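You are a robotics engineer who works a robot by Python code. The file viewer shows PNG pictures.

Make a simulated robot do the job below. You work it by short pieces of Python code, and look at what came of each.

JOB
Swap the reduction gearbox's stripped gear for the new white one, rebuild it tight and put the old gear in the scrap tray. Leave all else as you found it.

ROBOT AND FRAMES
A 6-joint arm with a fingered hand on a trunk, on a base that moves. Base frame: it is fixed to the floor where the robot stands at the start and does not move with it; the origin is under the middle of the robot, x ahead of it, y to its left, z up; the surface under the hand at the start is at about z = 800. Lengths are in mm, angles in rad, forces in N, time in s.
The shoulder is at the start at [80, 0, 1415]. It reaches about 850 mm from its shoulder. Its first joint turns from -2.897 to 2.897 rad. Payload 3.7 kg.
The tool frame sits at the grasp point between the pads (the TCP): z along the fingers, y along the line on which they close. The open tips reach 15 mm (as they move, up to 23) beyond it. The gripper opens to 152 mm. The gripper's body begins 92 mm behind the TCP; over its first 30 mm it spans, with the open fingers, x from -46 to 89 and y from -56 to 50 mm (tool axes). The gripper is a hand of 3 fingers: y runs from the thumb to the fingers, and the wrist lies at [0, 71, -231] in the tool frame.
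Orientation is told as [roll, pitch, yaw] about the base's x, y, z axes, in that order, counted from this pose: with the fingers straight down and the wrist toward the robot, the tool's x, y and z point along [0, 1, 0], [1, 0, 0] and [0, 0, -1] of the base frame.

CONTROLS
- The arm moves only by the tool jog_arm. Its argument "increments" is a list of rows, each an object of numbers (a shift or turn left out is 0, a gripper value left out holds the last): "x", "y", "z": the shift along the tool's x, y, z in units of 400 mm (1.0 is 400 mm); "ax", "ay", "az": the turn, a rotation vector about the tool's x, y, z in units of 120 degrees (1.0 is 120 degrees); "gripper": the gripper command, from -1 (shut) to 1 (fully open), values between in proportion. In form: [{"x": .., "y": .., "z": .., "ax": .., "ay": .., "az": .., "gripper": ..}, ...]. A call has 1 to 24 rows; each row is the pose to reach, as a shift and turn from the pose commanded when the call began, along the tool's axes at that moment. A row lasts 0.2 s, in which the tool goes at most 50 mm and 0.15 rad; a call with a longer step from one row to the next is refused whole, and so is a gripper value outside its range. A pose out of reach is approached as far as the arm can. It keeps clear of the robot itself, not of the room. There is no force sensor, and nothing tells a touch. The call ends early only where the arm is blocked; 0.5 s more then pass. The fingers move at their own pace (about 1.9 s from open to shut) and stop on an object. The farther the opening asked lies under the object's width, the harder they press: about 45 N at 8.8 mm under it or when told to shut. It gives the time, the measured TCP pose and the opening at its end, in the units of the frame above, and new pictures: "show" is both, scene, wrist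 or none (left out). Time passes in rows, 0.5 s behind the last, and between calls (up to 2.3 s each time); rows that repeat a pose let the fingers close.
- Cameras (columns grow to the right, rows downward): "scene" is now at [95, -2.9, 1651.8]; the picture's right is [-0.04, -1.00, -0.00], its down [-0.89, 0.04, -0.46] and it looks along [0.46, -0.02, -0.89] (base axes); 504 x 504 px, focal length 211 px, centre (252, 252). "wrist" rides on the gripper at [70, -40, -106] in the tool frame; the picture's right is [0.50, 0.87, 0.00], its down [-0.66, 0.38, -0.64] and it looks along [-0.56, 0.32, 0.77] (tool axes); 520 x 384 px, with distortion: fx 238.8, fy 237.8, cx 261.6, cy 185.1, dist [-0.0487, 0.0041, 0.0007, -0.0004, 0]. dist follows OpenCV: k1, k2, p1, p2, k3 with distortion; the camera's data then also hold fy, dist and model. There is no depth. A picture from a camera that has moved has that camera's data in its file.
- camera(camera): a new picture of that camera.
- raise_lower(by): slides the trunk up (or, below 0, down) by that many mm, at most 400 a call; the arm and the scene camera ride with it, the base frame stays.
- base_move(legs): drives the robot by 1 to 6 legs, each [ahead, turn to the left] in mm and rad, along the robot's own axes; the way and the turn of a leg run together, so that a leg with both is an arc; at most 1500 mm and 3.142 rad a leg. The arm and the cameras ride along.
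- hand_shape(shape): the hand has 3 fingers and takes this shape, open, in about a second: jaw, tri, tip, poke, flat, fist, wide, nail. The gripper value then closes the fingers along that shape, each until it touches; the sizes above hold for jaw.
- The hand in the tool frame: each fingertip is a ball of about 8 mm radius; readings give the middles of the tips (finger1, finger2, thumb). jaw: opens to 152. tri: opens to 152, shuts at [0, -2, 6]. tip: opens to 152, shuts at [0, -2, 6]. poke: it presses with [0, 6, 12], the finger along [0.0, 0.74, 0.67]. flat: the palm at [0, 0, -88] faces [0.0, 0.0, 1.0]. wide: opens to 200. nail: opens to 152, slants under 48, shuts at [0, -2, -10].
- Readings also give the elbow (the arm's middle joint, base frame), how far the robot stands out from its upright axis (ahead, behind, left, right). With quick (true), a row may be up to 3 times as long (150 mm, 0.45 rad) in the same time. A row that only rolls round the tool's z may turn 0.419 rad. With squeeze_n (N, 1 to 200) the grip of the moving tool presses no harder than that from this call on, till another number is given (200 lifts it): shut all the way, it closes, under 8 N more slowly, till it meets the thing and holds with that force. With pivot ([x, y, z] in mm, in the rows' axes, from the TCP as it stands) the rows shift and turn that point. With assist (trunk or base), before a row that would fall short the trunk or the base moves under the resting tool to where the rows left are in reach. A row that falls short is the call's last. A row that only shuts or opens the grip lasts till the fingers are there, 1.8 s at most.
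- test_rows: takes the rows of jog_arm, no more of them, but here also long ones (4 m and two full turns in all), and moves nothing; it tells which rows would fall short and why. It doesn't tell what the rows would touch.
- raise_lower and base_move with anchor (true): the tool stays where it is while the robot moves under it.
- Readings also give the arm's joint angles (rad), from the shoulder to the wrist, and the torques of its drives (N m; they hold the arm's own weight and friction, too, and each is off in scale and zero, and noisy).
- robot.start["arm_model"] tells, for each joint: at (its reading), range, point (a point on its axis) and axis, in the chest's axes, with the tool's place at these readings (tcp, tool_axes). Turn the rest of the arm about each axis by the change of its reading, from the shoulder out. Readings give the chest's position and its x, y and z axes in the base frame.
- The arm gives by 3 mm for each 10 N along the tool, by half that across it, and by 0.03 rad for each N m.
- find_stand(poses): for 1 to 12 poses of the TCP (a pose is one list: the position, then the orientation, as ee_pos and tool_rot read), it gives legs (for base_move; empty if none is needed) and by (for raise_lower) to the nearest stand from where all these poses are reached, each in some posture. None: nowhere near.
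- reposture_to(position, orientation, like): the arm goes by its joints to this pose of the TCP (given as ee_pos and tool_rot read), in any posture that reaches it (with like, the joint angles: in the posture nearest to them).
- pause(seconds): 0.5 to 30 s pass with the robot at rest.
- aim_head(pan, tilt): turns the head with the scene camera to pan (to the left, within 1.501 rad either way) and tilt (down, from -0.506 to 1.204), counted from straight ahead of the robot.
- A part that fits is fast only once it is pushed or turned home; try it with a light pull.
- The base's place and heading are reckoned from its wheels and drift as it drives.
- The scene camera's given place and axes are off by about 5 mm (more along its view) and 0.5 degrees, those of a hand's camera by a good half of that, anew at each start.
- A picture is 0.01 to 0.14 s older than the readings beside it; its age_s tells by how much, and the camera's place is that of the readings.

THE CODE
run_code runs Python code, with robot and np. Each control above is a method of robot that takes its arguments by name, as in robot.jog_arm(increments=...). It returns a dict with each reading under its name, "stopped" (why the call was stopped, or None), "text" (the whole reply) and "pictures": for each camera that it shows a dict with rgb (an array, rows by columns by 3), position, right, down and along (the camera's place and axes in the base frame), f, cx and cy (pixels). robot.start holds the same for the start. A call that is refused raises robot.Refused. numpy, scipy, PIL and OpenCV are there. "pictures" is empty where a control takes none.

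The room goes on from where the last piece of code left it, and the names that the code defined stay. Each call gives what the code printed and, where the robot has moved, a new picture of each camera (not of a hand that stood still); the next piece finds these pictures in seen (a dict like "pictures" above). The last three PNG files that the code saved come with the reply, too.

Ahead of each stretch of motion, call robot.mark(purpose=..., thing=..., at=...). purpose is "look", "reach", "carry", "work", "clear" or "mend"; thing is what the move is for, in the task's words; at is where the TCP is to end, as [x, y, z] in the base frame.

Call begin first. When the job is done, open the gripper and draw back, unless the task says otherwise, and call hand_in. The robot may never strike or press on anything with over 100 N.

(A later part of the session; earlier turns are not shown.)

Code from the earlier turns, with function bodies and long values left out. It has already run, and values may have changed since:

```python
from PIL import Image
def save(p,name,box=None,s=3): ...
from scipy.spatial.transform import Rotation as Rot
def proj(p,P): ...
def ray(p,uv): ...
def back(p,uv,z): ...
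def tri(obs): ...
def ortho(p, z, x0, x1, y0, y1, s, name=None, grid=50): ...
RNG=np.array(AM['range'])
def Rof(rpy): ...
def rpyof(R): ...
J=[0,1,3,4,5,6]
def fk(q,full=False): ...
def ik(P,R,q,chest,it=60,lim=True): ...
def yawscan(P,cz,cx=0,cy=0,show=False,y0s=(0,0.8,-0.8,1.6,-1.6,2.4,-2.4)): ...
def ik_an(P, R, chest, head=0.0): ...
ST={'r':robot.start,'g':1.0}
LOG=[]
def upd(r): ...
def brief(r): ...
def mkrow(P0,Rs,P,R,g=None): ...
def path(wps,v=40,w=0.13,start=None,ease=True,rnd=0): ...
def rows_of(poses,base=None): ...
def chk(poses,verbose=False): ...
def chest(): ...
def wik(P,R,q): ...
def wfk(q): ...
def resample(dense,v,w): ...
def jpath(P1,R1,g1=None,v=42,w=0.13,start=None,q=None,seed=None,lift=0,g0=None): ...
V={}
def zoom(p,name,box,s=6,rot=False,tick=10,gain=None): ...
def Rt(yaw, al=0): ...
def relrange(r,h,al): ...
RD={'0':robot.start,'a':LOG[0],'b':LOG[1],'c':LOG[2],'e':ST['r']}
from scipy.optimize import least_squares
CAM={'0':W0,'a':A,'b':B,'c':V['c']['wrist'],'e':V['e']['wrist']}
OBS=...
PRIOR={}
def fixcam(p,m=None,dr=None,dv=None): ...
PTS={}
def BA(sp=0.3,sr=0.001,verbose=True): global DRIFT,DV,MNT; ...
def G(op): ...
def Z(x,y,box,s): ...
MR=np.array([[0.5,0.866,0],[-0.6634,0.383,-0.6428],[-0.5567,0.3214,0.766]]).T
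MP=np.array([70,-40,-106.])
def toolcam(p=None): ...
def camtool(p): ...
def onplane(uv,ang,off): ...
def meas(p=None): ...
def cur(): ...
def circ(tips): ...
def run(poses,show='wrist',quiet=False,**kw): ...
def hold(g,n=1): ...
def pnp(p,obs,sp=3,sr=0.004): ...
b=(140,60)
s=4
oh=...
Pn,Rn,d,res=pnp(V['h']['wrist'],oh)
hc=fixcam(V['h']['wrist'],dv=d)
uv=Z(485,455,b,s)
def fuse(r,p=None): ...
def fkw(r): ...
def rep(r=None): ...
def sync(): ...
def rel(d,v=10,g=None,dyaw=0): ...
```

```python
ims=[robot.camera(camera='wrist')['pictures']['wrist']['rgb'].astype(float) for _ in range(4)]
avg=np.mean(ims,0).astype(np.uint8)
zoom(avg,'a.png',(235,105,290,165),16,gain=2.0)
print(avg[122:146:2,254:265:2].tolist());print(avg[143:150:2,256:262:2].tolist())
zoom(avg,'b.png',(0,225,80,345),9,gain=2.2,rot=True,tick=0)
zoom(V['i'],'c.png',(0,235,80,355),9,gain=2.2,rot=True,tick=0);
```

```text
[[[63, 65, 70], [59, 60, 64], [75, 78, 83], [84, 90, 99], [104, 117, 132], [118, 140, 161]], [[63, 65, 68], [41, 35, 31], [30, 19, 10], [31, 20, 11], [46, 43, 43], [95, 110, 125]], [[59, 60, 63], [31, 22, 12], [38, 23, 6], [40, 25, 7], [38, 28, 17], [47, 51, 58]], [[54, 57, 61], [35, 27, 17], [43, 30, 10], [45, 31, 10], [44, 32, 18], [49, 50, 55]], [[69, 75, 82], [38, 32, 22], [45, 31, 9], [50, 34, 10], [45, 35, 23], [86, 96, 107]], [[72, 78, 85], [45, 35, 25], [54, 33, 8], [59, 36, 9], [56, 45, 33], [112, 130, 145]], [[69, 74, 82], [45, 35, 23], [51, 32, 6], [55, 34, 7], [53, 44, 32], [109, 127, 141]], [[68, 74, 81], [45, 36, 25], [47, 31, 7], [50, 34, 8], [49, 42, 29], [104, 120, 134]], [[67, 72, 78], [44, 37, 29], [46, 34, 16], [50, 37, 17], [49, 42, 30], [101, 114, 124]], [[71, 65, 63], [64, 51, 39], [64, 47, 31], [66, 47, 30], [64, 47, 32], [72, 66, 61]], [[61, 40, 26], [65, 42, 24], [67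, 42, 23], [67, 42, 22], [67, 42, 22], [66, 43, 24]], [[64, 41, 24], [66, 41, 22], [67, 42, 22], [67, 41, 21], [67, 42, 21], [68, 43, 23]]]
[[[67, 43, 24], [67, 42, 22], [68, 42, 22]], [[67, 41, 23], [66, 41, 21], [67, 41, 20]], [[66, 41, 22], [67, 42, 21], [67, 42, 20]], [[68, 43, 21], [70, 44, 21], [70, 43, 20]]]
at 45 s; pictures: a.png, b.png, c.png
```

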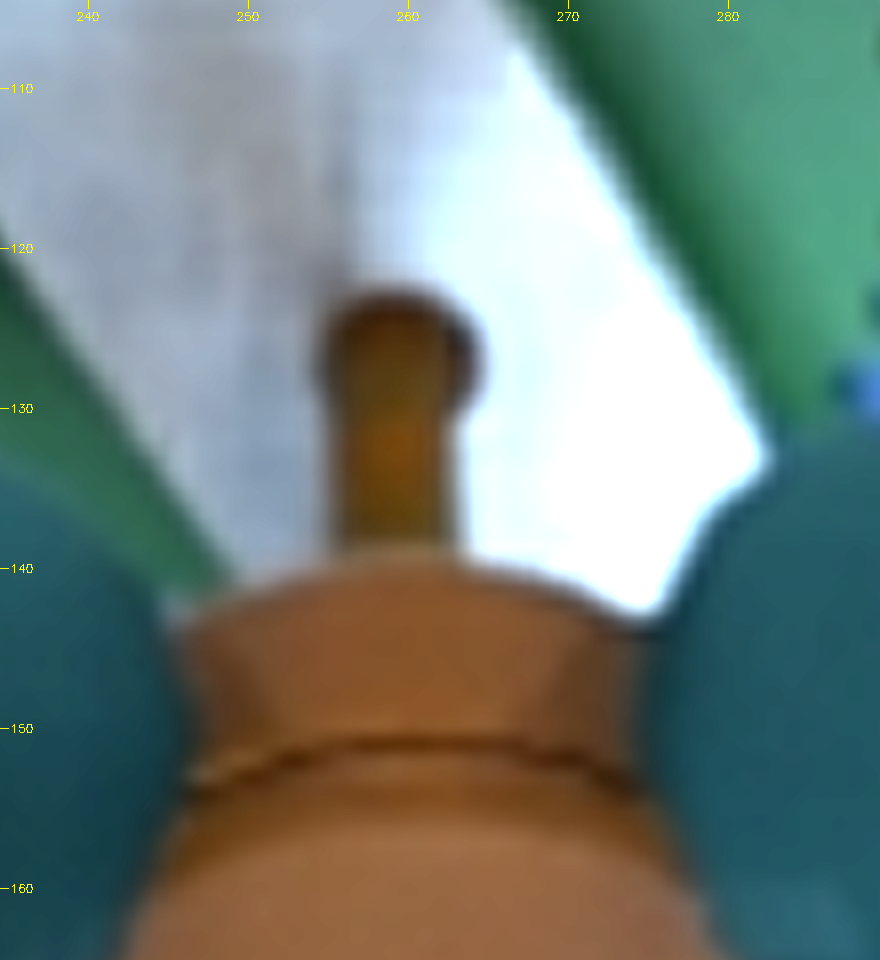

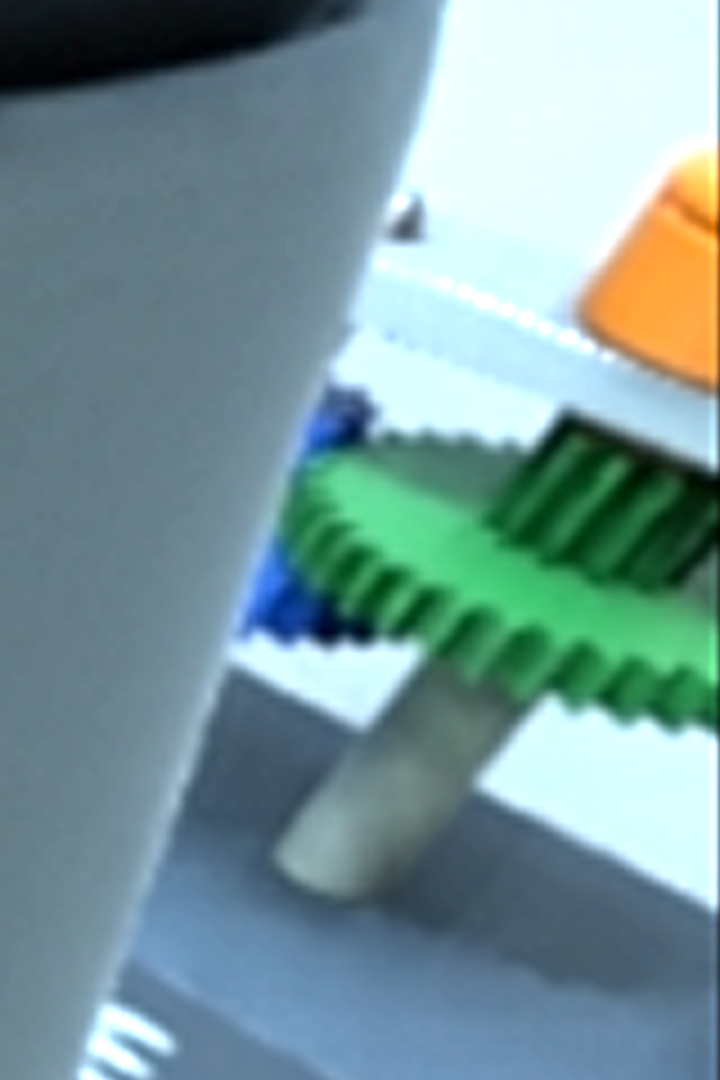

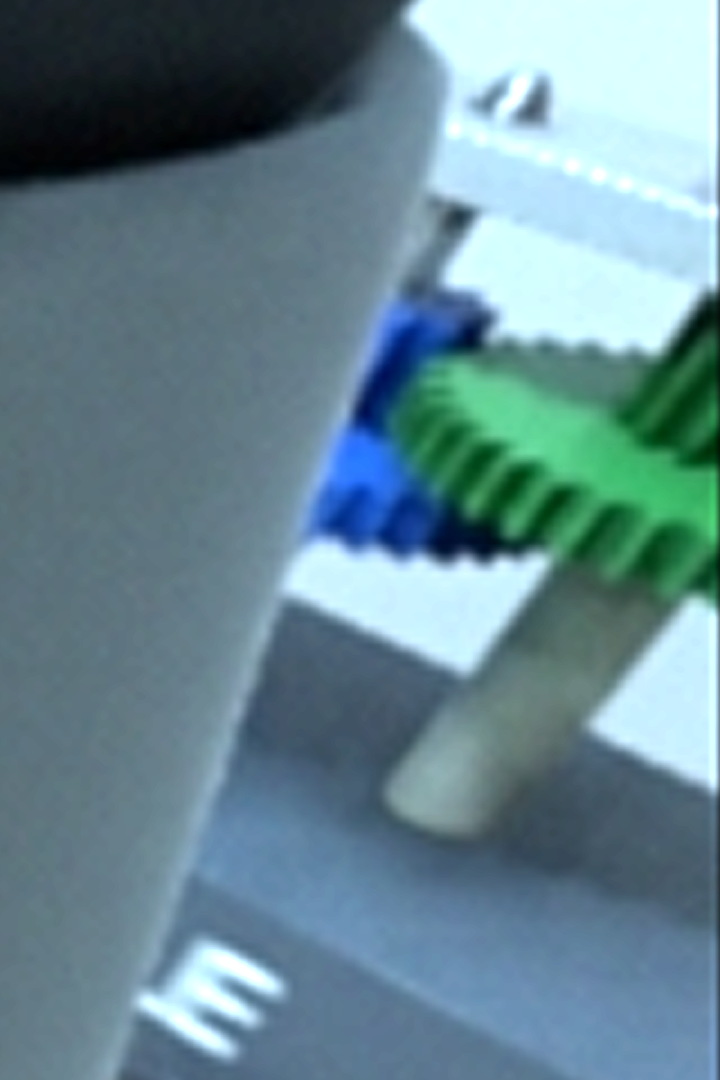

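```python
robot.mark(purpose='work',thing='orange knob with its shaft',at=list(ST['cmd'][0]+[0,0,50]))
r=run(rel([-0.5,0,50],6));V['k']=ST['pic']
zoom(ST['pic'],'a.png',(190,30,350,220),6,gain=1.5);
```

```text
t 47.6 TCP [ 434.54 -256.46  993.84] err [-0.16 -2.26  0.34] rot err [-2.25  5.34 -1.47] fk err [-0.64 -2.03  2.22] [-3.27  4.67 -1.28] stop None
   gap 26.6 tips [[14.7, 8.8, 4.8], [-17.8, 11.0, 5.0], [-0.2, -18.1, 4.3]] centre [-2.18  0.57] r 18.8 world [ 436.03 -254.77  989.14] tq [0.37, 6.44, 1.04, 5.05, -0.4, 0.5, 0.12] chest 1470.9
at 48 s; pictures: scene, wrist, a.png
```

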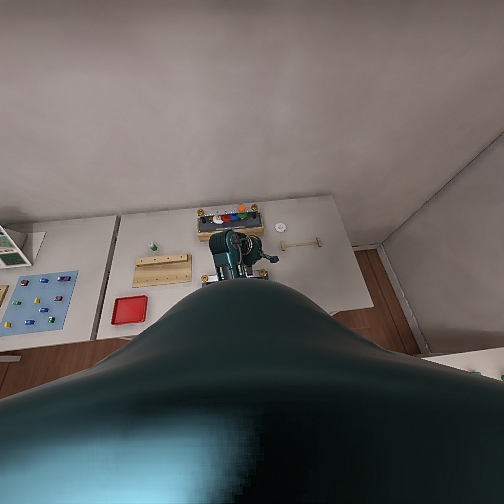

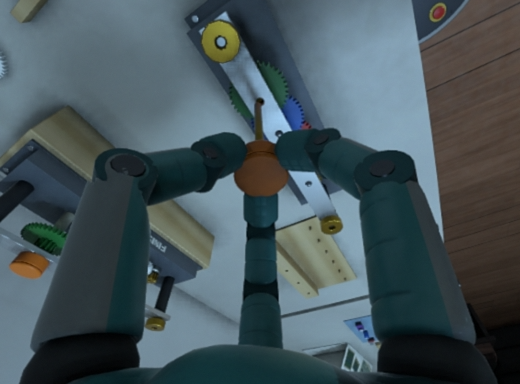

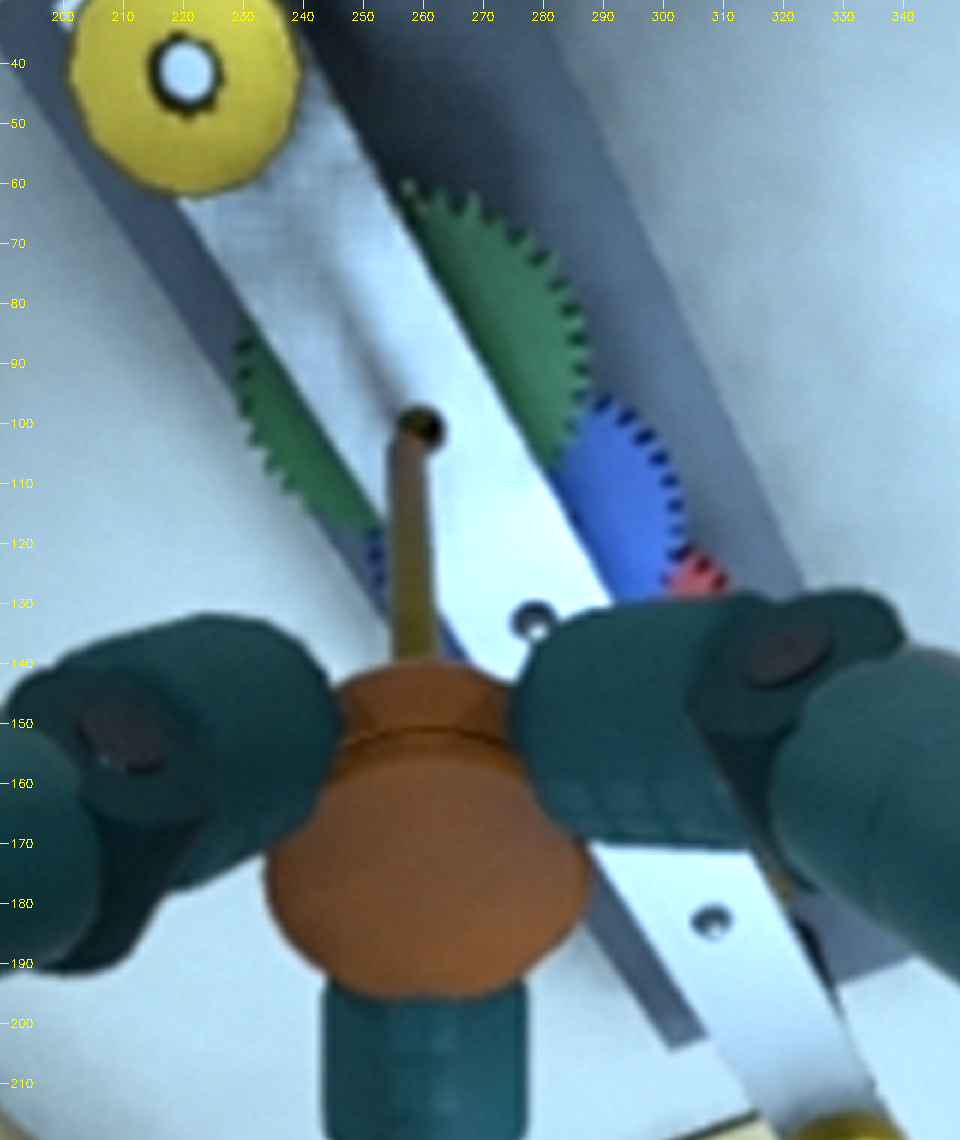

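```python
b=(190,30);s=6
CAM['k']=V['k'];OBS['k']={n:Z(*p,b,s) for n,p in dict(nutR=(186,74),s4=(421,428),s3=(534,621),s1=(711,921),bBL=(671,1051)).items()}
CAM['j']=V['j'];OBS['j']={n:Z(*p,(170,40),5) for n,p in dict(nutR=(194,88),s4=(451,436),s2=(657,763),s1=(732,885),bBL=(683,948)).items()}
OBS['a'].update(h1=(507.5,113.2));OBS['b'].update(h1=(360.2,238.2),h2=(383,245.8),h3=(404,252.9))
OBS['f'].update({n:Z(*p,(60,0),3.5) for n,p in dict(h2=(800,1012),h3=(843,1052),h4=(880,1086)).items()})
PRIOR['plL']=(np.array([655,-24,800.]),np.array([50,50,2.]))
PRIOR['plR']=(np.array([665,-333,800.]),np.array([50,50,4.]))
BA(0.7,0.0015)
kc=fixcam(V['k'],dv=DV['k'])
for z in (898,902,906,910,914): print(z,back(kc,(257.2,101.3),z))
print(camtool(V['k']))
Se=V['e']['scene']
for uv in [(181,256.5),(167.8,258),(154.6,259.1),(141.3,260.6)]: print(back(Se,uv,PTS['h1'][2]))
zoom(V['k'],'a.png',(260,200,380,310),9,gain=1.4);
```

```text
mount [1.01 1.06 4.62] [-0.33 -1.56 -0.87] sd [0.89 1.66 1.91] [2.09 3.41 3.86] drift [ 5.15 -1.51 -5.47] cost 25.1
  bBL [462.39 -52.21 823.77] [1.94 4.34 4.32]
  bBR [ 480.25 -328.3   825.37] [2.24 0.85 5.78]
  bFL [383.36 -60.96 826.07] [1.58 2.43 2.67]
  brFR [ 428.93 -325.7   882.33] [1.09 0.79 4.16]
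  flB [ 480.76 -340.33  803.7 ] [1.67 0.87 4.55]
  h1 [559.1   48.35 832.69] [3.92 6.45 4.77]
  h2 [558.59 113.47 828.43] [3.67 6.48 4.14]
  h3 [554.35 172.98 828.89] [3.91 7.63 4.31]
  knob [ 435.42 -255.96  904.28] [0.93 1.08 2.4 ]
  nutL [423.87 -78.66 904.1 ] [1.5  2.05 2.26]
  nutR [ 438.86 -311.28  902.49] [0.92 0.84 2.67]
  plL [654.67 -23.71 800.58] [2.98 3.15 1.87]
  plR [ 674.19 -334.    801.64] [4.82 1.66 3.91]
  rackBR [583.73  14.66 800.79] [5.23 7.35 6.8 ]
  restA [ 583.37 -433.12  811.07] [4.66 2.33 7.27]
  restB [ 638.75 -421.57  802.66] [6.02 2.3  7.67]
  s1 [ 428.37 -148.82  891.72] [1.22 1.57 2.27]
  s2 [ 430.68 -184.37  891.43] [1.1  1.41 2.29]
  s3 [ 432.84 -220.21  891.6 ] [0.99 1.21 2.32]
  s4 [ 434.91 -256.2   891.61] [1.31 2.05 5.11]
  scB [ 470.95 -335.3   803.75] [1.93 0.78 6.32]
  scF [ 410.64 -339.06  805.68] [1.02 0.87 4.37]
  white [ 715.56 -426.86  817.64] [8.06 2.67 7.67]
898 [ 435.94 -258.92  898.  ]
902 [ 435.21 -260.23  902.  ]
906 [ 434.48 -261.54  906.  ]
910 [ 433.74 -262.85  910.  ]
914 [ 433.01 -264.16  914.  ]
(array([ 434.54, -256.46,  993.84]), array([[-0.83, -0.55, -0.  ],
       [-0.55,  0.83,  0.  ],
       [ 0.  ,  0.  , -1.  ]]))
[564.1   52.77 832.69]
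[559.14 112.45 832.69]
[556.26 172.04 832.69]
[551.38 231.37 832.69]
at 48 s; pictures: a.png
```

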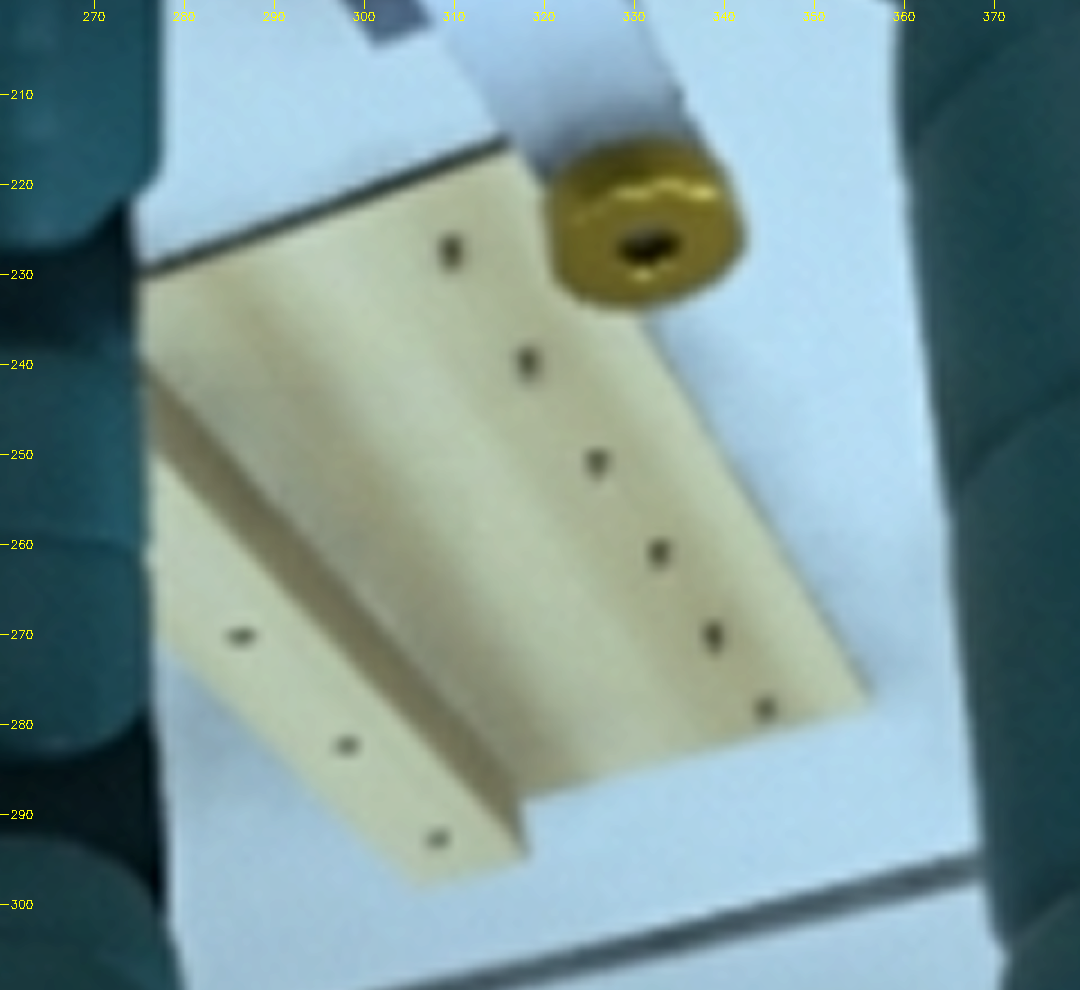

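```python
robot.mark(purpose='carry',thing='orange knob with its shaft, to the rack',at=[560,51,960])
P,R=ST['cmd']
ps=path([(P+[0,0,18],R,None,18),([560,51,1012],[0,0,3.1],None,42)])
print(chk(ps))
r=run(ps);V['l']=ST['pic']
def trunk(by,anchor=False):
    z0=ST['r']['chest position'][2]
    r=upd(robot.raise_lower(by=by,anchor=anchor) if anchor else robot.raise_lower(by=by))
    if not anchor: ST['cmd']=(ST['cmd'][0]+[0,0,r['chest position'][2]-z0],ST['cmd'][1])
    rep(r);return r
trunk(-50);V['m']=ST['pic']
zoom(V['l'],'a.png',(170,20,350,200),6,gain=1.3)
zoom(V['m'],'b.png',(170,20,350,200),6,gain=1.3);
```

```text
([], np.float64(0.18), array([-0.68,  0.62,  0.  ,  1.2 , -0.46, -1.28, -2.41]))
t 50.1 TCP [ 559.58   49.11 1010.16] err [-0.42 -1.89 -1.84] rot err [-2.7   2.19 -5.88] fk err [-0.18 -2.51  0.1 ] [-3.75  2.65 -3.94] stop None
   gap 27.0 tips [[14.7, 8.8, 4.8], [-18.5, 10.3, 4.9], [-0.2, -18.1, 4.3]] centre [-2.3   0.64] r 18.9 world [ 559.04   51.43 1005.49] tq [0.91, 13.79, 1.01, 5.84, -0.25, 0.56, 0.06] chest 1470.9
t 51.3 TCP [561.41  48.38 960.78] err [ 1.41 -2.62 -0.62] rot err [-1.01  1.22 -7.09] fk err [ 0.1  -2.11  1.25] [-0.92  1.01 -6.33] stop None
   gap 26.7 tips [[14.7, 8.8, 4.8], [-18.5, 10.3, 4.9], [-0.2, -18.1, 4.3]] centre [-2.3   0.64] r 18.9 world [560.88  50.7  956.11] tq [0.1, 13.66, 1.15, 5.0, -0.34, 0.59, 0.11] chest 1420.3
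at 51 s; pictures: scene, wrist, a.png, b.png
```

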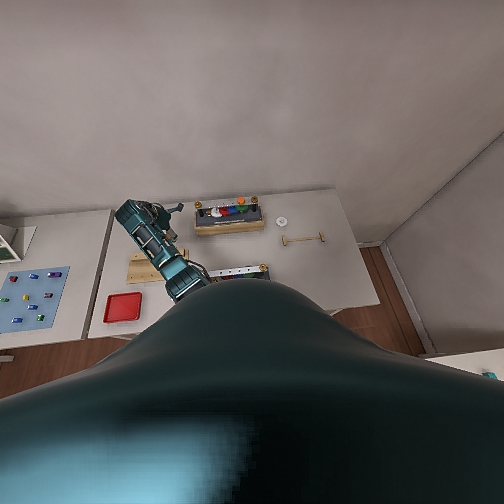

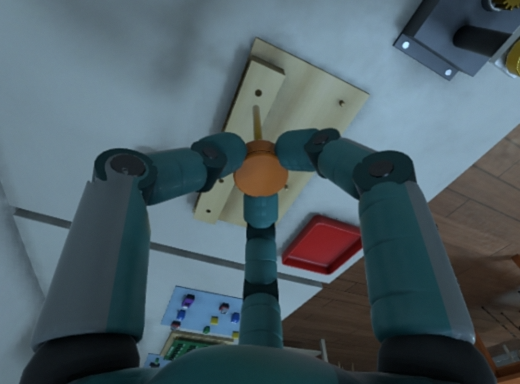

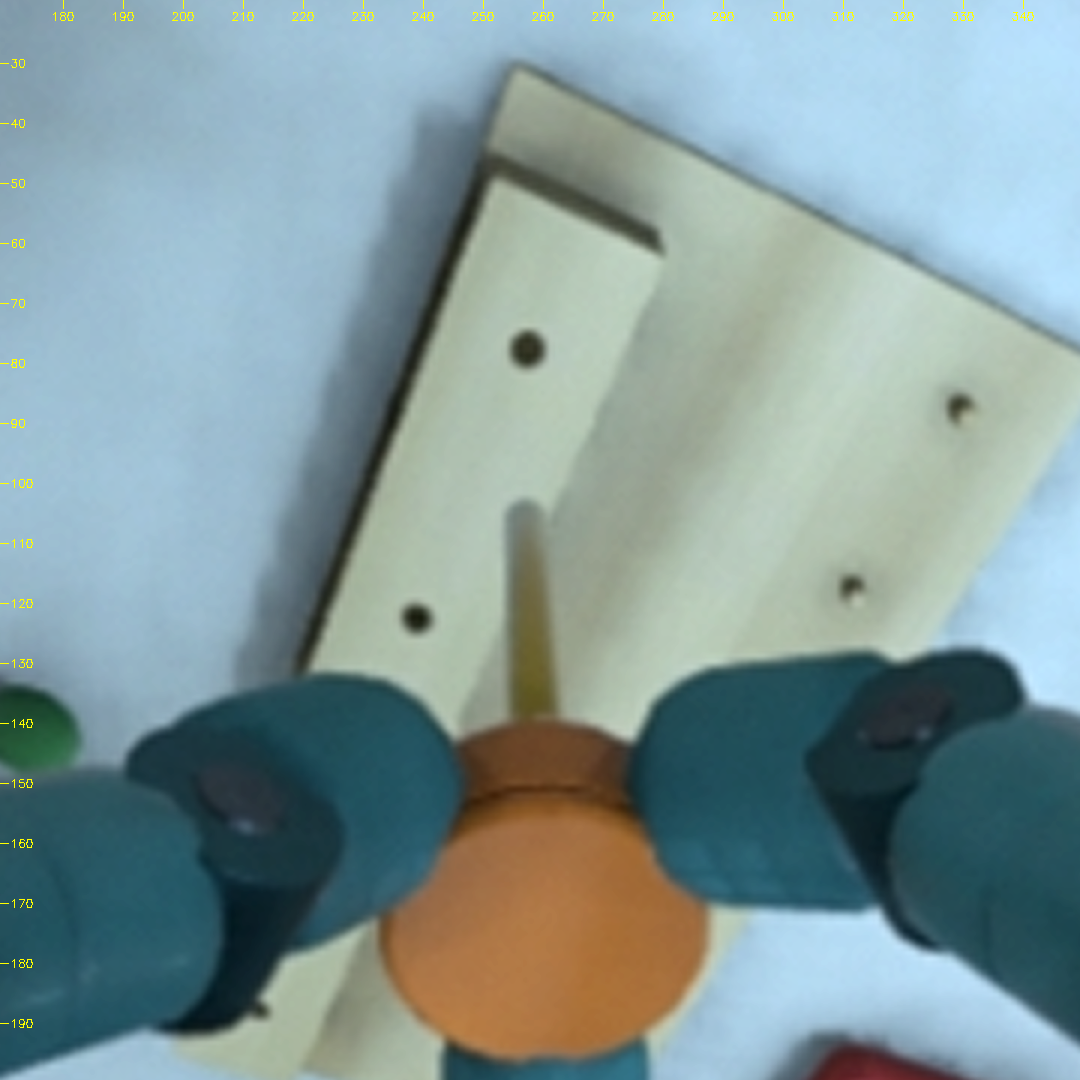

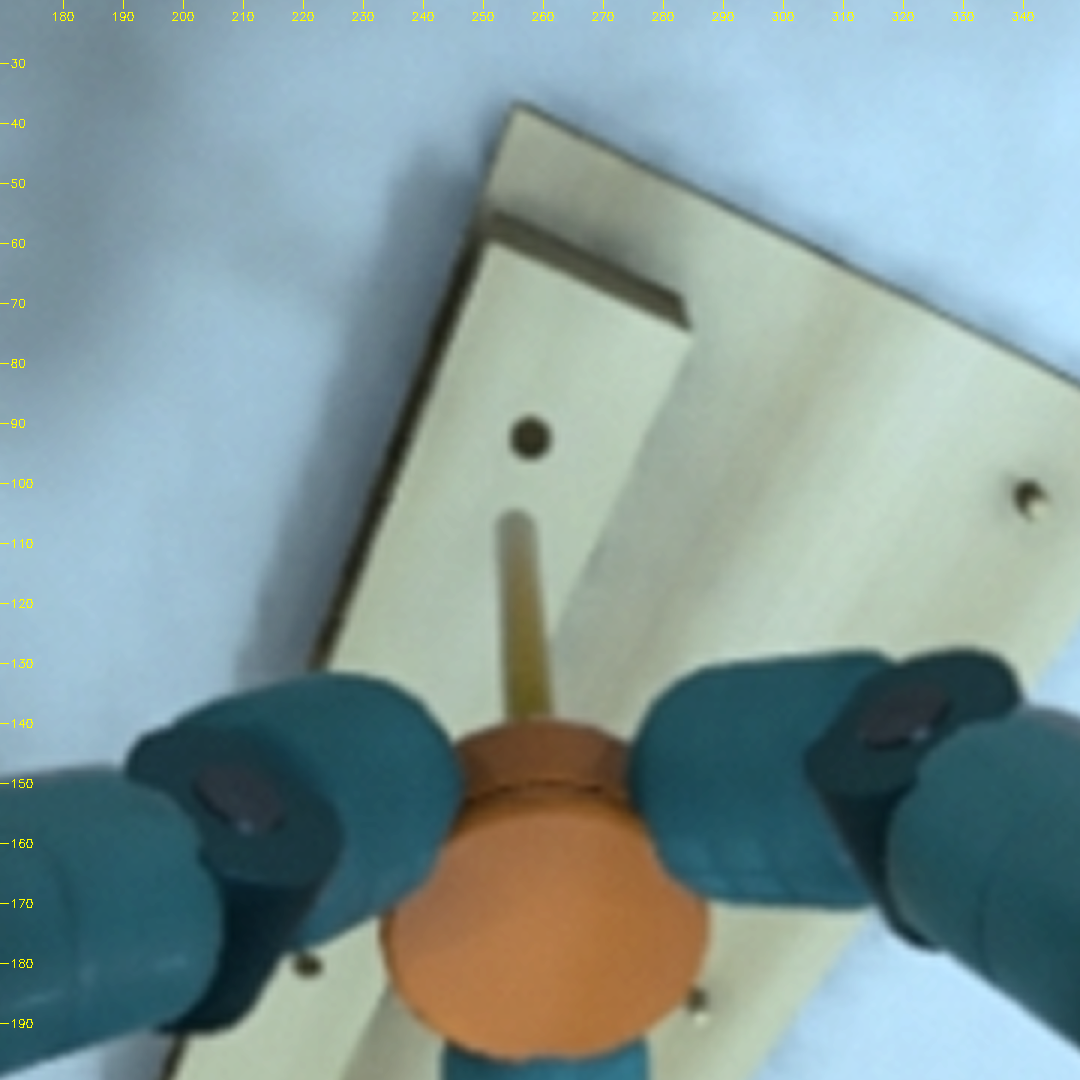

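```python
b=(170,20);s=6
CAM['l']=V['l'];OBS['l']={n:Z(*p,b,s) for n,p in dict(h1=(527,349),h2=(417,618),h4=(258,1010),rail=(665,256),rail2=(494,179),peg1=(962,409)).items()}
CAM['m']=V['m'];OBS['m']={n:Z(*p,b,s) for n,p in dict(h1=(530,438),h3=(307,965),rail=(692,331),rail2=(488,240),peg1=(1030,500)).items()}
OBS['k'].update({n:Z(*p,(260,200),9) for n,p in dict(h2=(240,636),h3=(347,745),h4=(438,838),peg1=(451,252),nutL=(648,244)).items()})
BA(0.7,0.0015)
p=fuse(ST['r'],robot.camera(camera='wrist')['pictures']['wrist'])
zoom(p,'a.png',(230,80,290,200),9,gain=1.3)
mc=fixcam(V['m'],dv=DV['m'])
tip=Z(514,515,b,s);print(tip)
for z in (856,860,864,868): print(z,back(mc,tip,z))
zoom(seen['scene'],'b.png',(100,180,230,310),8);
```

```text
mount [0.96 1.01 4.71] [-0.77 -3.17  0.93] sd [0.85 1.57 1.82] [1.92 2.2  2.18] drift [ 5.18 -1.39 -5.65] cost 27.3
  bBL [463.09 -52.8  824.18] [1.32 4.06 4.24]
  bBR [ 480.49 -328.44  824.98] [2.23 0.81 5.79]
  bFL [384.1 -60.9 826.1] [0.74 2.05 2.64]
  brFR [ 429.07 -325.74  882.08] [1.06 0.78 4.15]
  flB [ 480.88 -340.47  803.54] [1.66 0.83 4.56]
  h1 [562.44  51.79 829.87] [0.98 0.92 2.63]
  h2 [558.84 111.72 829.57] [1.1  1.24 2.66]
  h3 [555.08 171.63 829.68] [1.18 1.66 2.76]
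  h4 [551.38 232.19 829.01] [1.32 2.12 2.92]
  knob [ 435.7  -256.01  904.2 ] [0.76 1.02 2.39]
  nutL [424.51 -78.82 904.15] [0.75 1.69 2.25]
  nutR [ 439.   -311.35  902.39] [0.86 0.82 2.64]
  peg1 [473.99  26.3  808.6 ] [0.95 0.83 2.68]
  plL [655.55 -24.21 800.63] [2.44 2.67 1.85]
  plR [ 674.43 -334.66  801.51] [4.7  1.25 3.86]
  rackBR [584.86  14.54 800.61] [4.81 6.85 6.69]
  rail [546.16  26.86 822.36] [ 2.64  2.53 13.58]
  rail2 [580.01  31.84 810.48] [ 1.37  3.52 18.18]
  restA [ 583.51 -433.76  810.56] [4.63 2.15 7.2 ]
  restB [ 638.94 -422.32  802.23] [5.98 2.02 7.6 ]
  s1 [ 428.91 -148.88  891.7 ] [0.69 1.37 2.26]
  s2 [ 431.13 -184.43  891.39] [0.69 1.26 2.29]
  s3 [ 433.21 -220.26  891.53] [0.7  1.11 2.31]
  s4 [ 435.22 -256.21  891.42] [1.18 2.   5.07]
  scB [ 471.3  -335.44  802.87] [1.88 0.74 6.27]
  scF [ 410.69 -339.03  805.75] [1.   0.86 4.37]
  white [ 715.72 -427.79  817.35] [8.01 2.24 7.6 ]
(255.16666666666669, 105.33333333333333)
856 [563.17  54.94 856.  ]
860 [563.78  53.5  860.  ]
864 [564.4   52.05 864.  ]
868 [565.01  50.61 868.  ]
at 51 s; pictures: a.png, b.png
```

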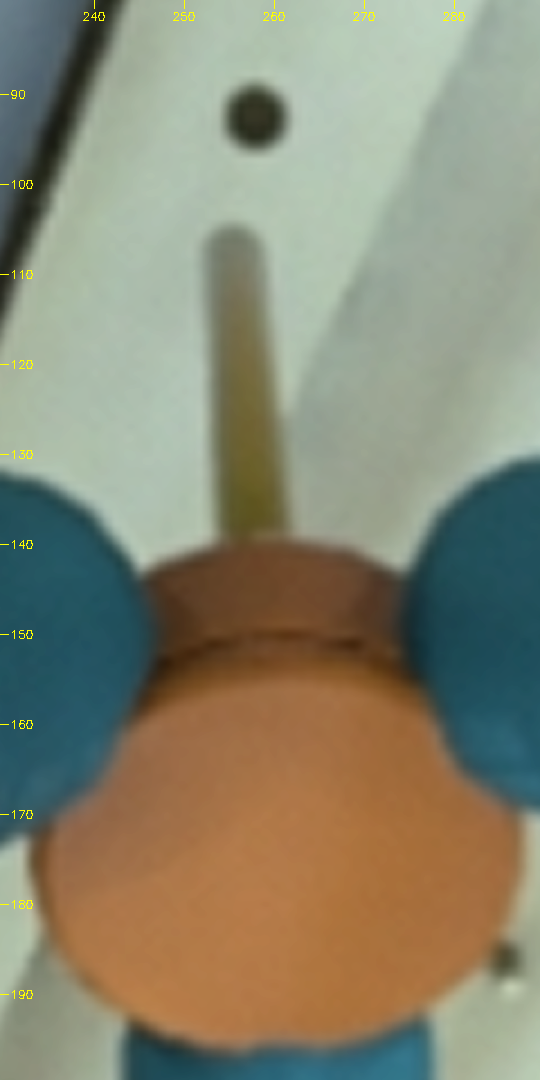

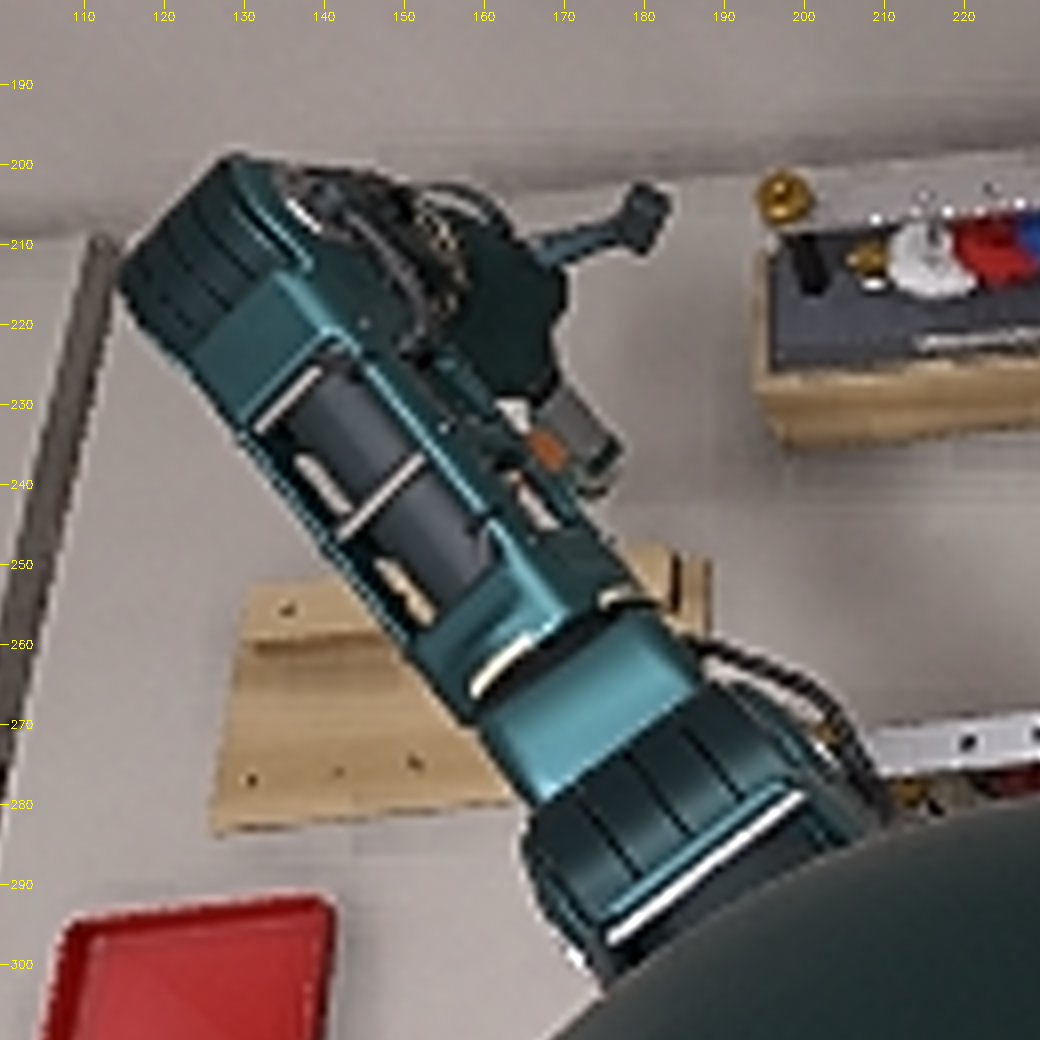

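```python
T=back(mc,(255.4,107.3),864);H=back(mc,OBS['m']['h1'],829.9);d=ray(mc,(255.4,107.3));d=d/-d[2]
print(T,H,d)
delta=H-4*d-T;print(delta)
robot.mark(purpose='carry',thing='orange knob with its shaft, into the rack hole',at=list(ST['cmd'][0]+delta+[0,0,-20]))
r=run(rel(delta,8));V['n']=ST['pic']
zoom(ST['pic'],'a.png',(225,80,295,160),12,gain=1.3);
```

```text
[563.45  53.53 864.  ] [562.52  51.63 829.9 ] [-0.16  0.37 -1.  ]
[ -0.29  -3.38 -30.1 ]
t 52.6 TCP [559.8   46.47 930.88] err [ 0.09 -1.15 -0.42] rot err [-2.01  1.79 -7.13] fk err [ 0.1  -2.32  1.03] [-1.59  0.73 -7.04] stop None
   gap 26.4 tips [[14.7, 8.8, 4.8], [-18.5, 10.3, 4.9], [-0.6, -18.6, 3.4]] centre [-2.32  0.33] r 19.0 world [559.57  48.79 926.51] tq [0.24, 13.74, 1.4, 5.9, -0.29, 0.4, 0.09] chest 1420.4
at 53 s; pictures: scene, wrist, a.png
```

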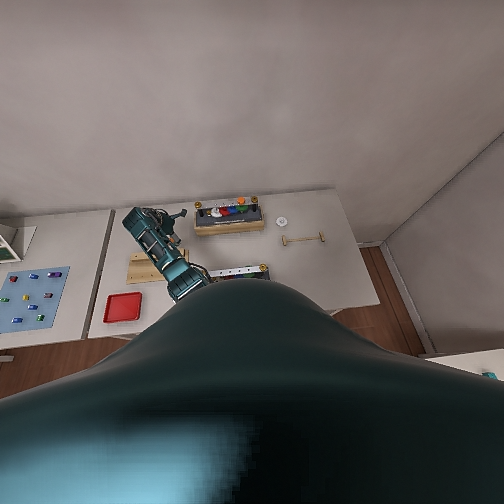

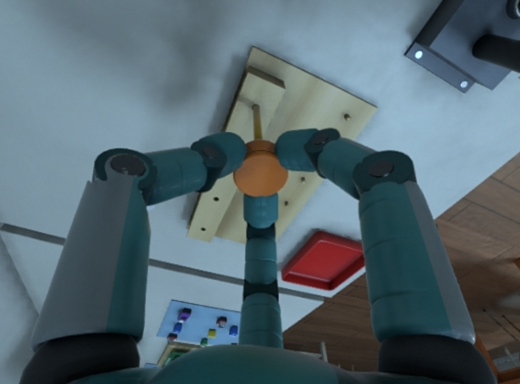

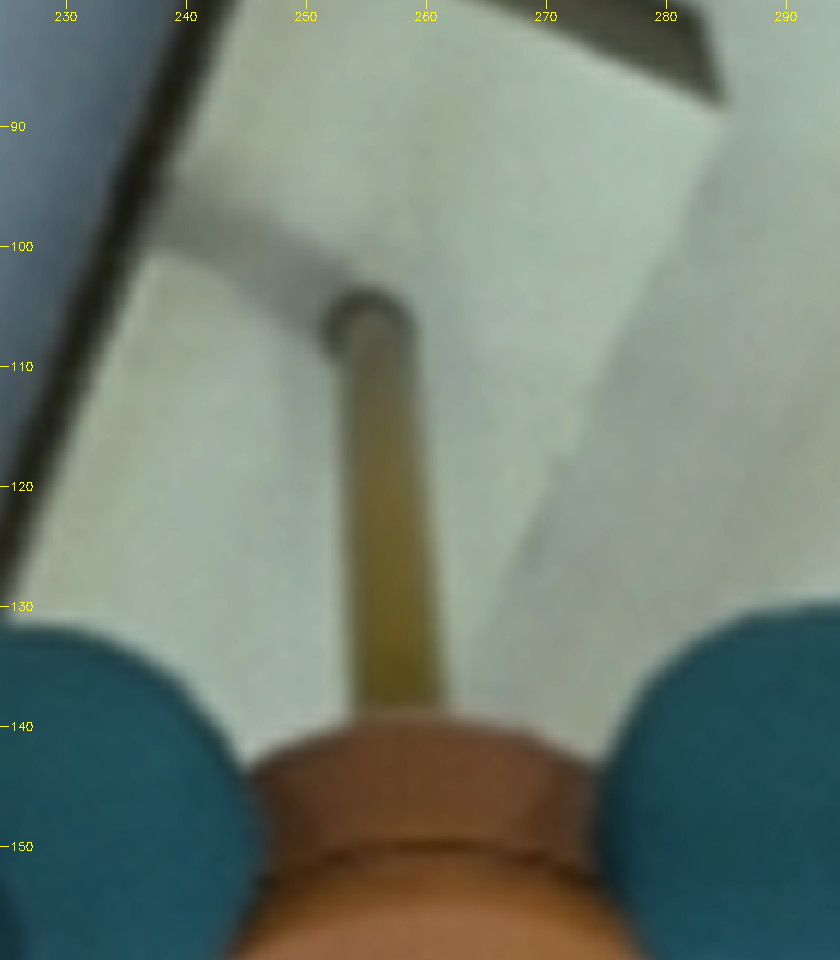

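```python
P,R=ST['cmd']
ps=path([(P+[0,0.9,-4],R,None,2),(P+[2.2,2.6,-16],R,None,3)])
r=run(ps);V['o']=ST['pic']
zoom(ST['pic'],'a.png',(215,85,305,205),9,gain=1.3);
```

```text
t 54.7 TCP [562.59  48.49 914.94] err [ 0.68 -1.73 -0.36] rot err [-3.43  1.74 -6.13] fk err [ 0.09 -2.13  0.53] [-3.12  1.23 -5.69] stop None
   gap 26.6 tips [[14.7, 8.8, 4.8], [-18.4, 9.4, 4.2], [-0.6, -18.6, 3.4]] centre [-2.01  0.16] r 18.8 world [562.52  50.5  910.8 ] tq [0.65, 14.65, 1.23, 5.75, -0.18, 0.63, 0.15] chest 1420.4
at 55 s; pictures: scene, wrist, a.png
```

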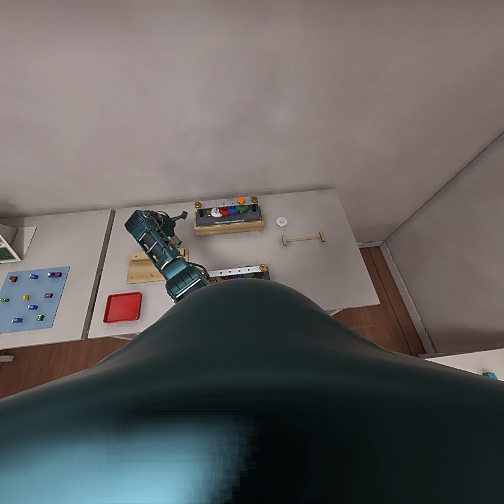

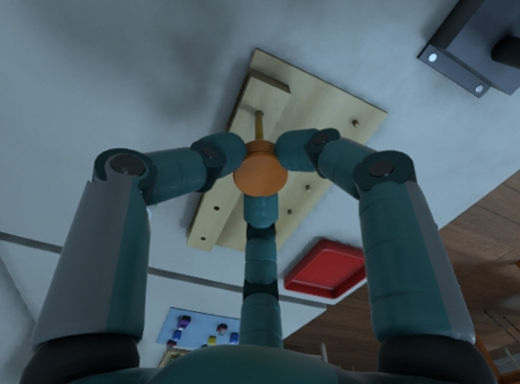

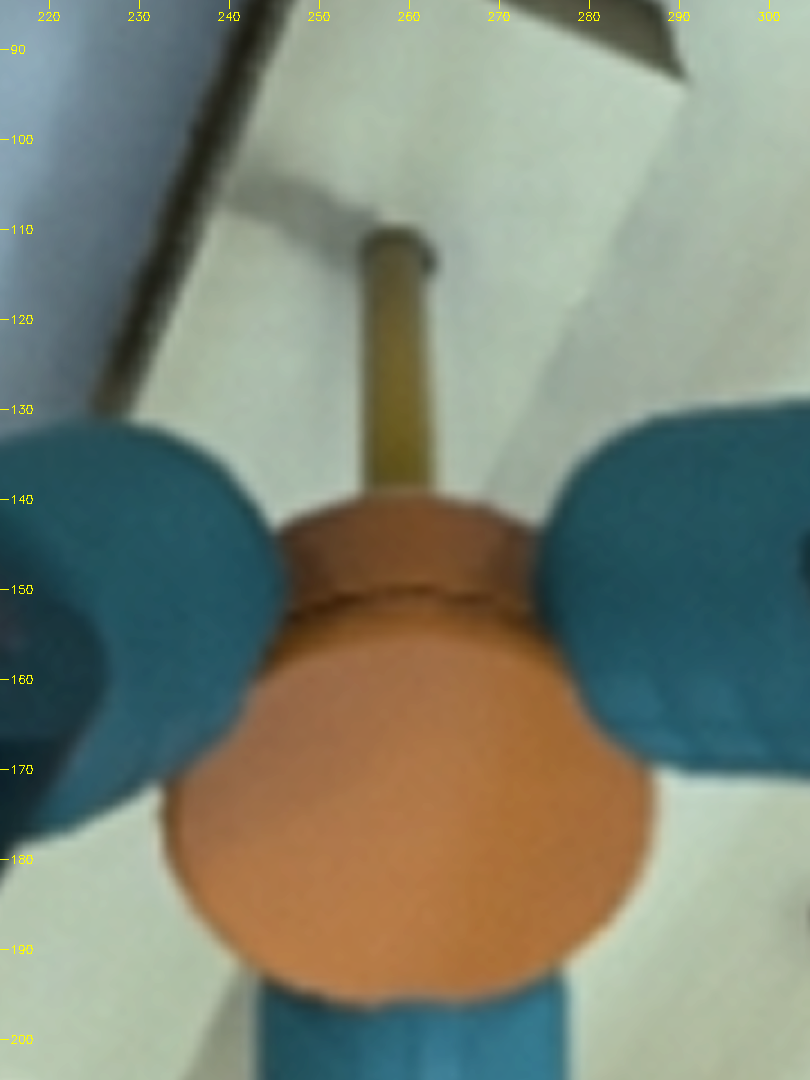

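```python
r=run(rel([-0.3,0.2,-7],3));V['p']=ST['pic'];KNOB_PARK=ST['cmd']
robot.mark(purpose='clear',thing='orange knob',at=list(ST['cmd'][0]))
r=run(hold(G(42)));V['q']=ST['pic']
Image.fromarray(np.hstack([zoom(V[k],None,(215,85,305,205),7,gain=1.3) for k in 'pq'])).save('a.png')
```

```text
t 55.8 TCP [561.74  48.6  907.06] err [ 0.13 -1.82 -1.24] rot err [-3.05  1.43 -7.79] fk err [ 0.56 -2.47  1.19] [-3.66  0.52 -6.02] stop None
   gap 26.6 tips [[14.7, 8.8, 4.8], [-18.3, 9.9, 5.2], [-0.6, -18.6, 3.4]] centre [-2.1   0.21] r 18.9 world [561.63  50.7  902.58] tq [0.46, 13.64, 1.09, 5.87, -0.23, 0.58, 0.16] chest 1420.4
t 57.0 TCP [561.66  48.78 907.21] err [ 0.05 -1.64 -1.09] rot err [-1.2   1.12 -7.63] fk err [-0.16 -2.43  0.37] [-2.19  1.84 -5.46] stop None
   gap 43.1 tips [[26.8, 14.5, 6.2], [-26.9, 15.6, 5.8], [0.4, -27.3, 5.7]] centre [-0.31  2.38] r 29.7 world [559.28  49.2  901.31] tq [0.06, 13.41, 0.8, 5.44, -0.3, 0.47, 0.05] chest 1420.4
at 57 s; pictures: scene, wrist, a.png
```

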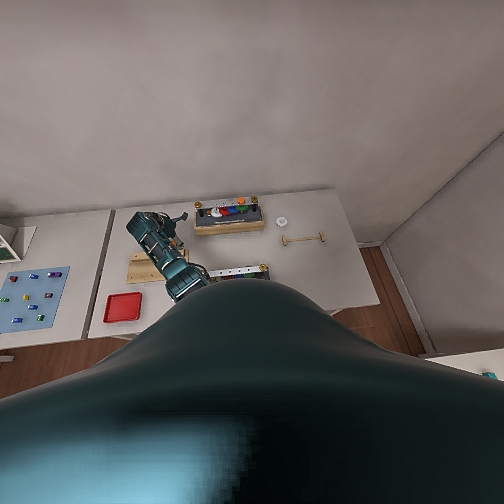

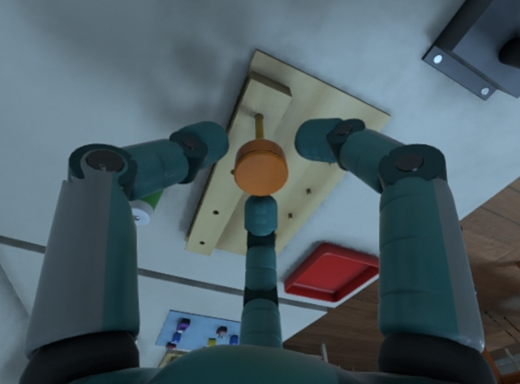

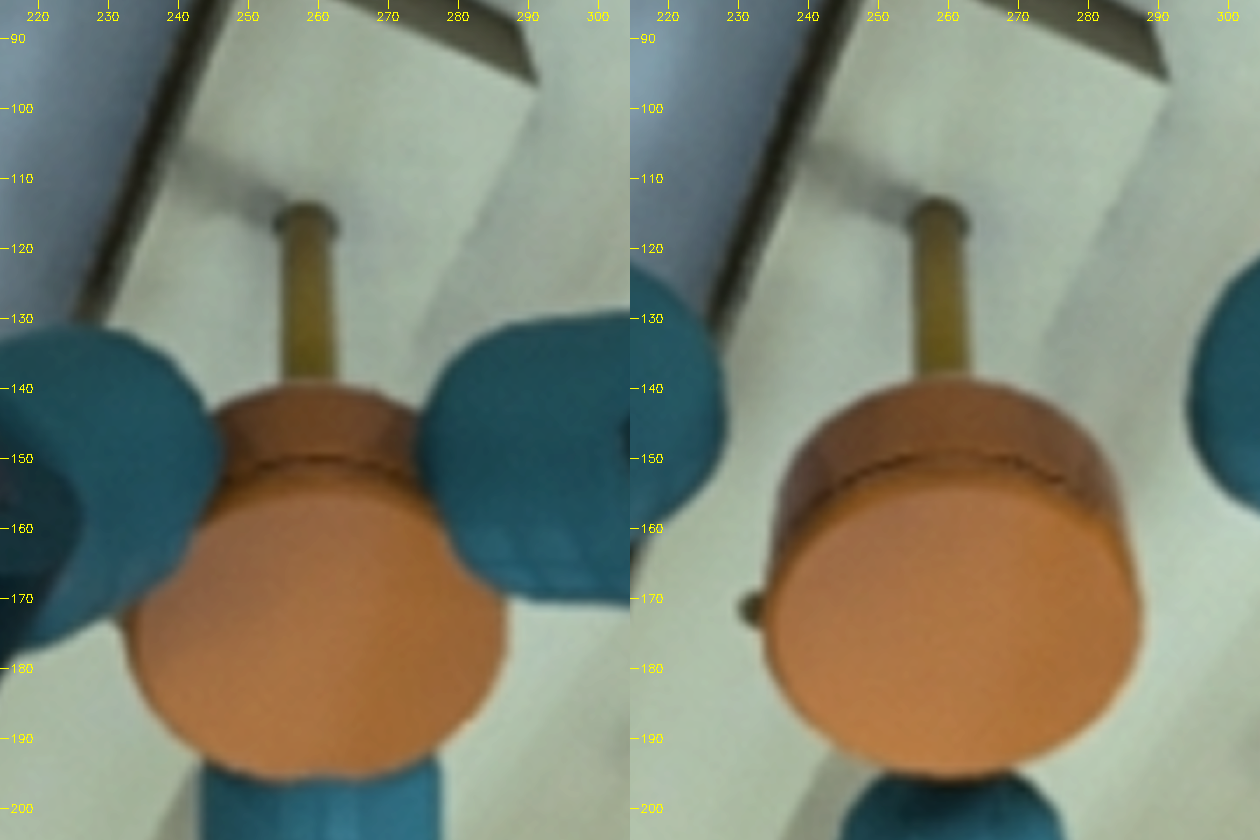

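```python
robot.mark(purpose='clear',thing='orange knob',at=list(ST['cmd'][0]+[0,0,55]))
trunk(55)
def yawlim(P,y0=2.6,margin=0.06):
    q0,e=wik(P,Rof([0,0,y0]),ST['r']['joint angles']);out=[]
    for sg in(-1,1):
        q=q0;last=y0
        for d in np.arange(0,3,0.03):
            q,e=wik(P,Rof([0,0,y0+sg*d]),q)
            m=np.minimum(q-RNG[:,0],RNG[:,1]-q)[J].min()
            if e>1e-3 or m<margin:break
            last=y0+sg*d
        out.append(round(last,2))
    return out
for P in ([424.5,-78.8,908],[424.5,-78.8,935],[439,-311.3,908],[439,-311.3,935]): print(P,yawlim(P))
```

```text
t 58.2 TCP [561.9   49.1  961.47] err [ 0.29 -1.32 -1.73] rot err [-1.41  1.62 -7.56] fk err [-0.76 -2.44 -0.48] [-3.06  2.82 -7.61] stop None
   gap 41.2 tips [[25.5, 15.3, 7.4], [-26.1, 15.2, 6.0], [0.0, -29.2, 6.0]] centre [-0.27  0.51] r 29.7 world [561.39  49.39 955.01] tq [0.18, 13.44, 1.35, 5.58, -0.26, 0.32, 0.02] chest 1475.3
[424.5, -78.8, 908] [np.float64(1.73), np.float64(3.47)]
[424.5, -78.8, 935] [np.float64(1.88), np.float64(3.47)]
[439, -311.3, 908] [np.float64(1.13), np.float64(2.81)]
[439, -311.3, 935] [np.float64(1.28), np.float64(2.81)]
at 58 s; pictures: scene, wrist
```

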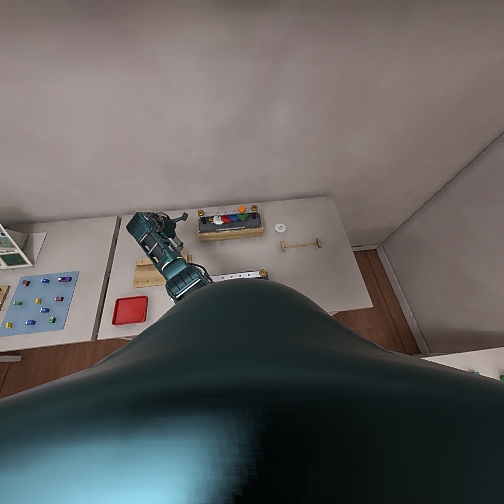

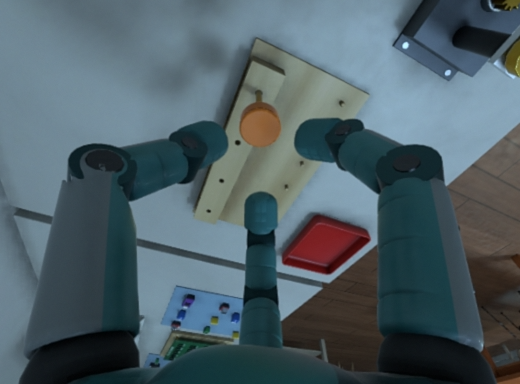

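```python
BIAS=np.array([0,-1.9,0.]);RB=Rot.from_rotvec([-0.002,0.003,-0.004]).as_matrix()
def W(P,yaw,g=None,v=40): # true pose -> command
    return (np.array(P,float)-BIAS,RB.T@Rof([0,0,yaw]),g,v)
robot.mark(purpose='reach',thing='left brass nut',at=[424.5,-78.8,908])
ps=path([W([455,-50,950],2.25,G(42)),W([424.5,-78.8,930],1.92,G(42),20)])
print(chk(ps))
r=run(ps);V['r']=ST['pic']
zoom(ST['pic'],'a.png',(150,0,370,260),4.5,gain=1.4)
Image.fromarray(np.hstack([zoom(x,None,(180,100,340,240),4.5,gain=1.5) for x in (V['r'],CAM['g'])])).save('b.png')
```

```text
([], np.float64(0.1), array([-0.69,  0.24,  0.  ,  1.5 , -0.7 , -1.91, -1.42]))
t 60.8 TCP [423.13 -80.11 929.78] err [-1.37 -3.21 -0.22] rot err [-2.73  5.64 -4.62] fk err [-1.11 -3.35  1.55] [-3.53  5.2  -3.66] stop None
   gap 41.2 tips [[24.4, 14.8, 6.7], [-26.1, 15.2, 6.0], [0.0, -29.2, 6.0]] centre [-0.97  0.1 ] r 29.3 world [423.98 -79.69 923.54] tq [0.45, 8.5, 1.01, 5.01, -0.36, -0.02, 0.08] chest 1475.3
at 61 s; pictures: scene, wrist, a.png, b.png
```

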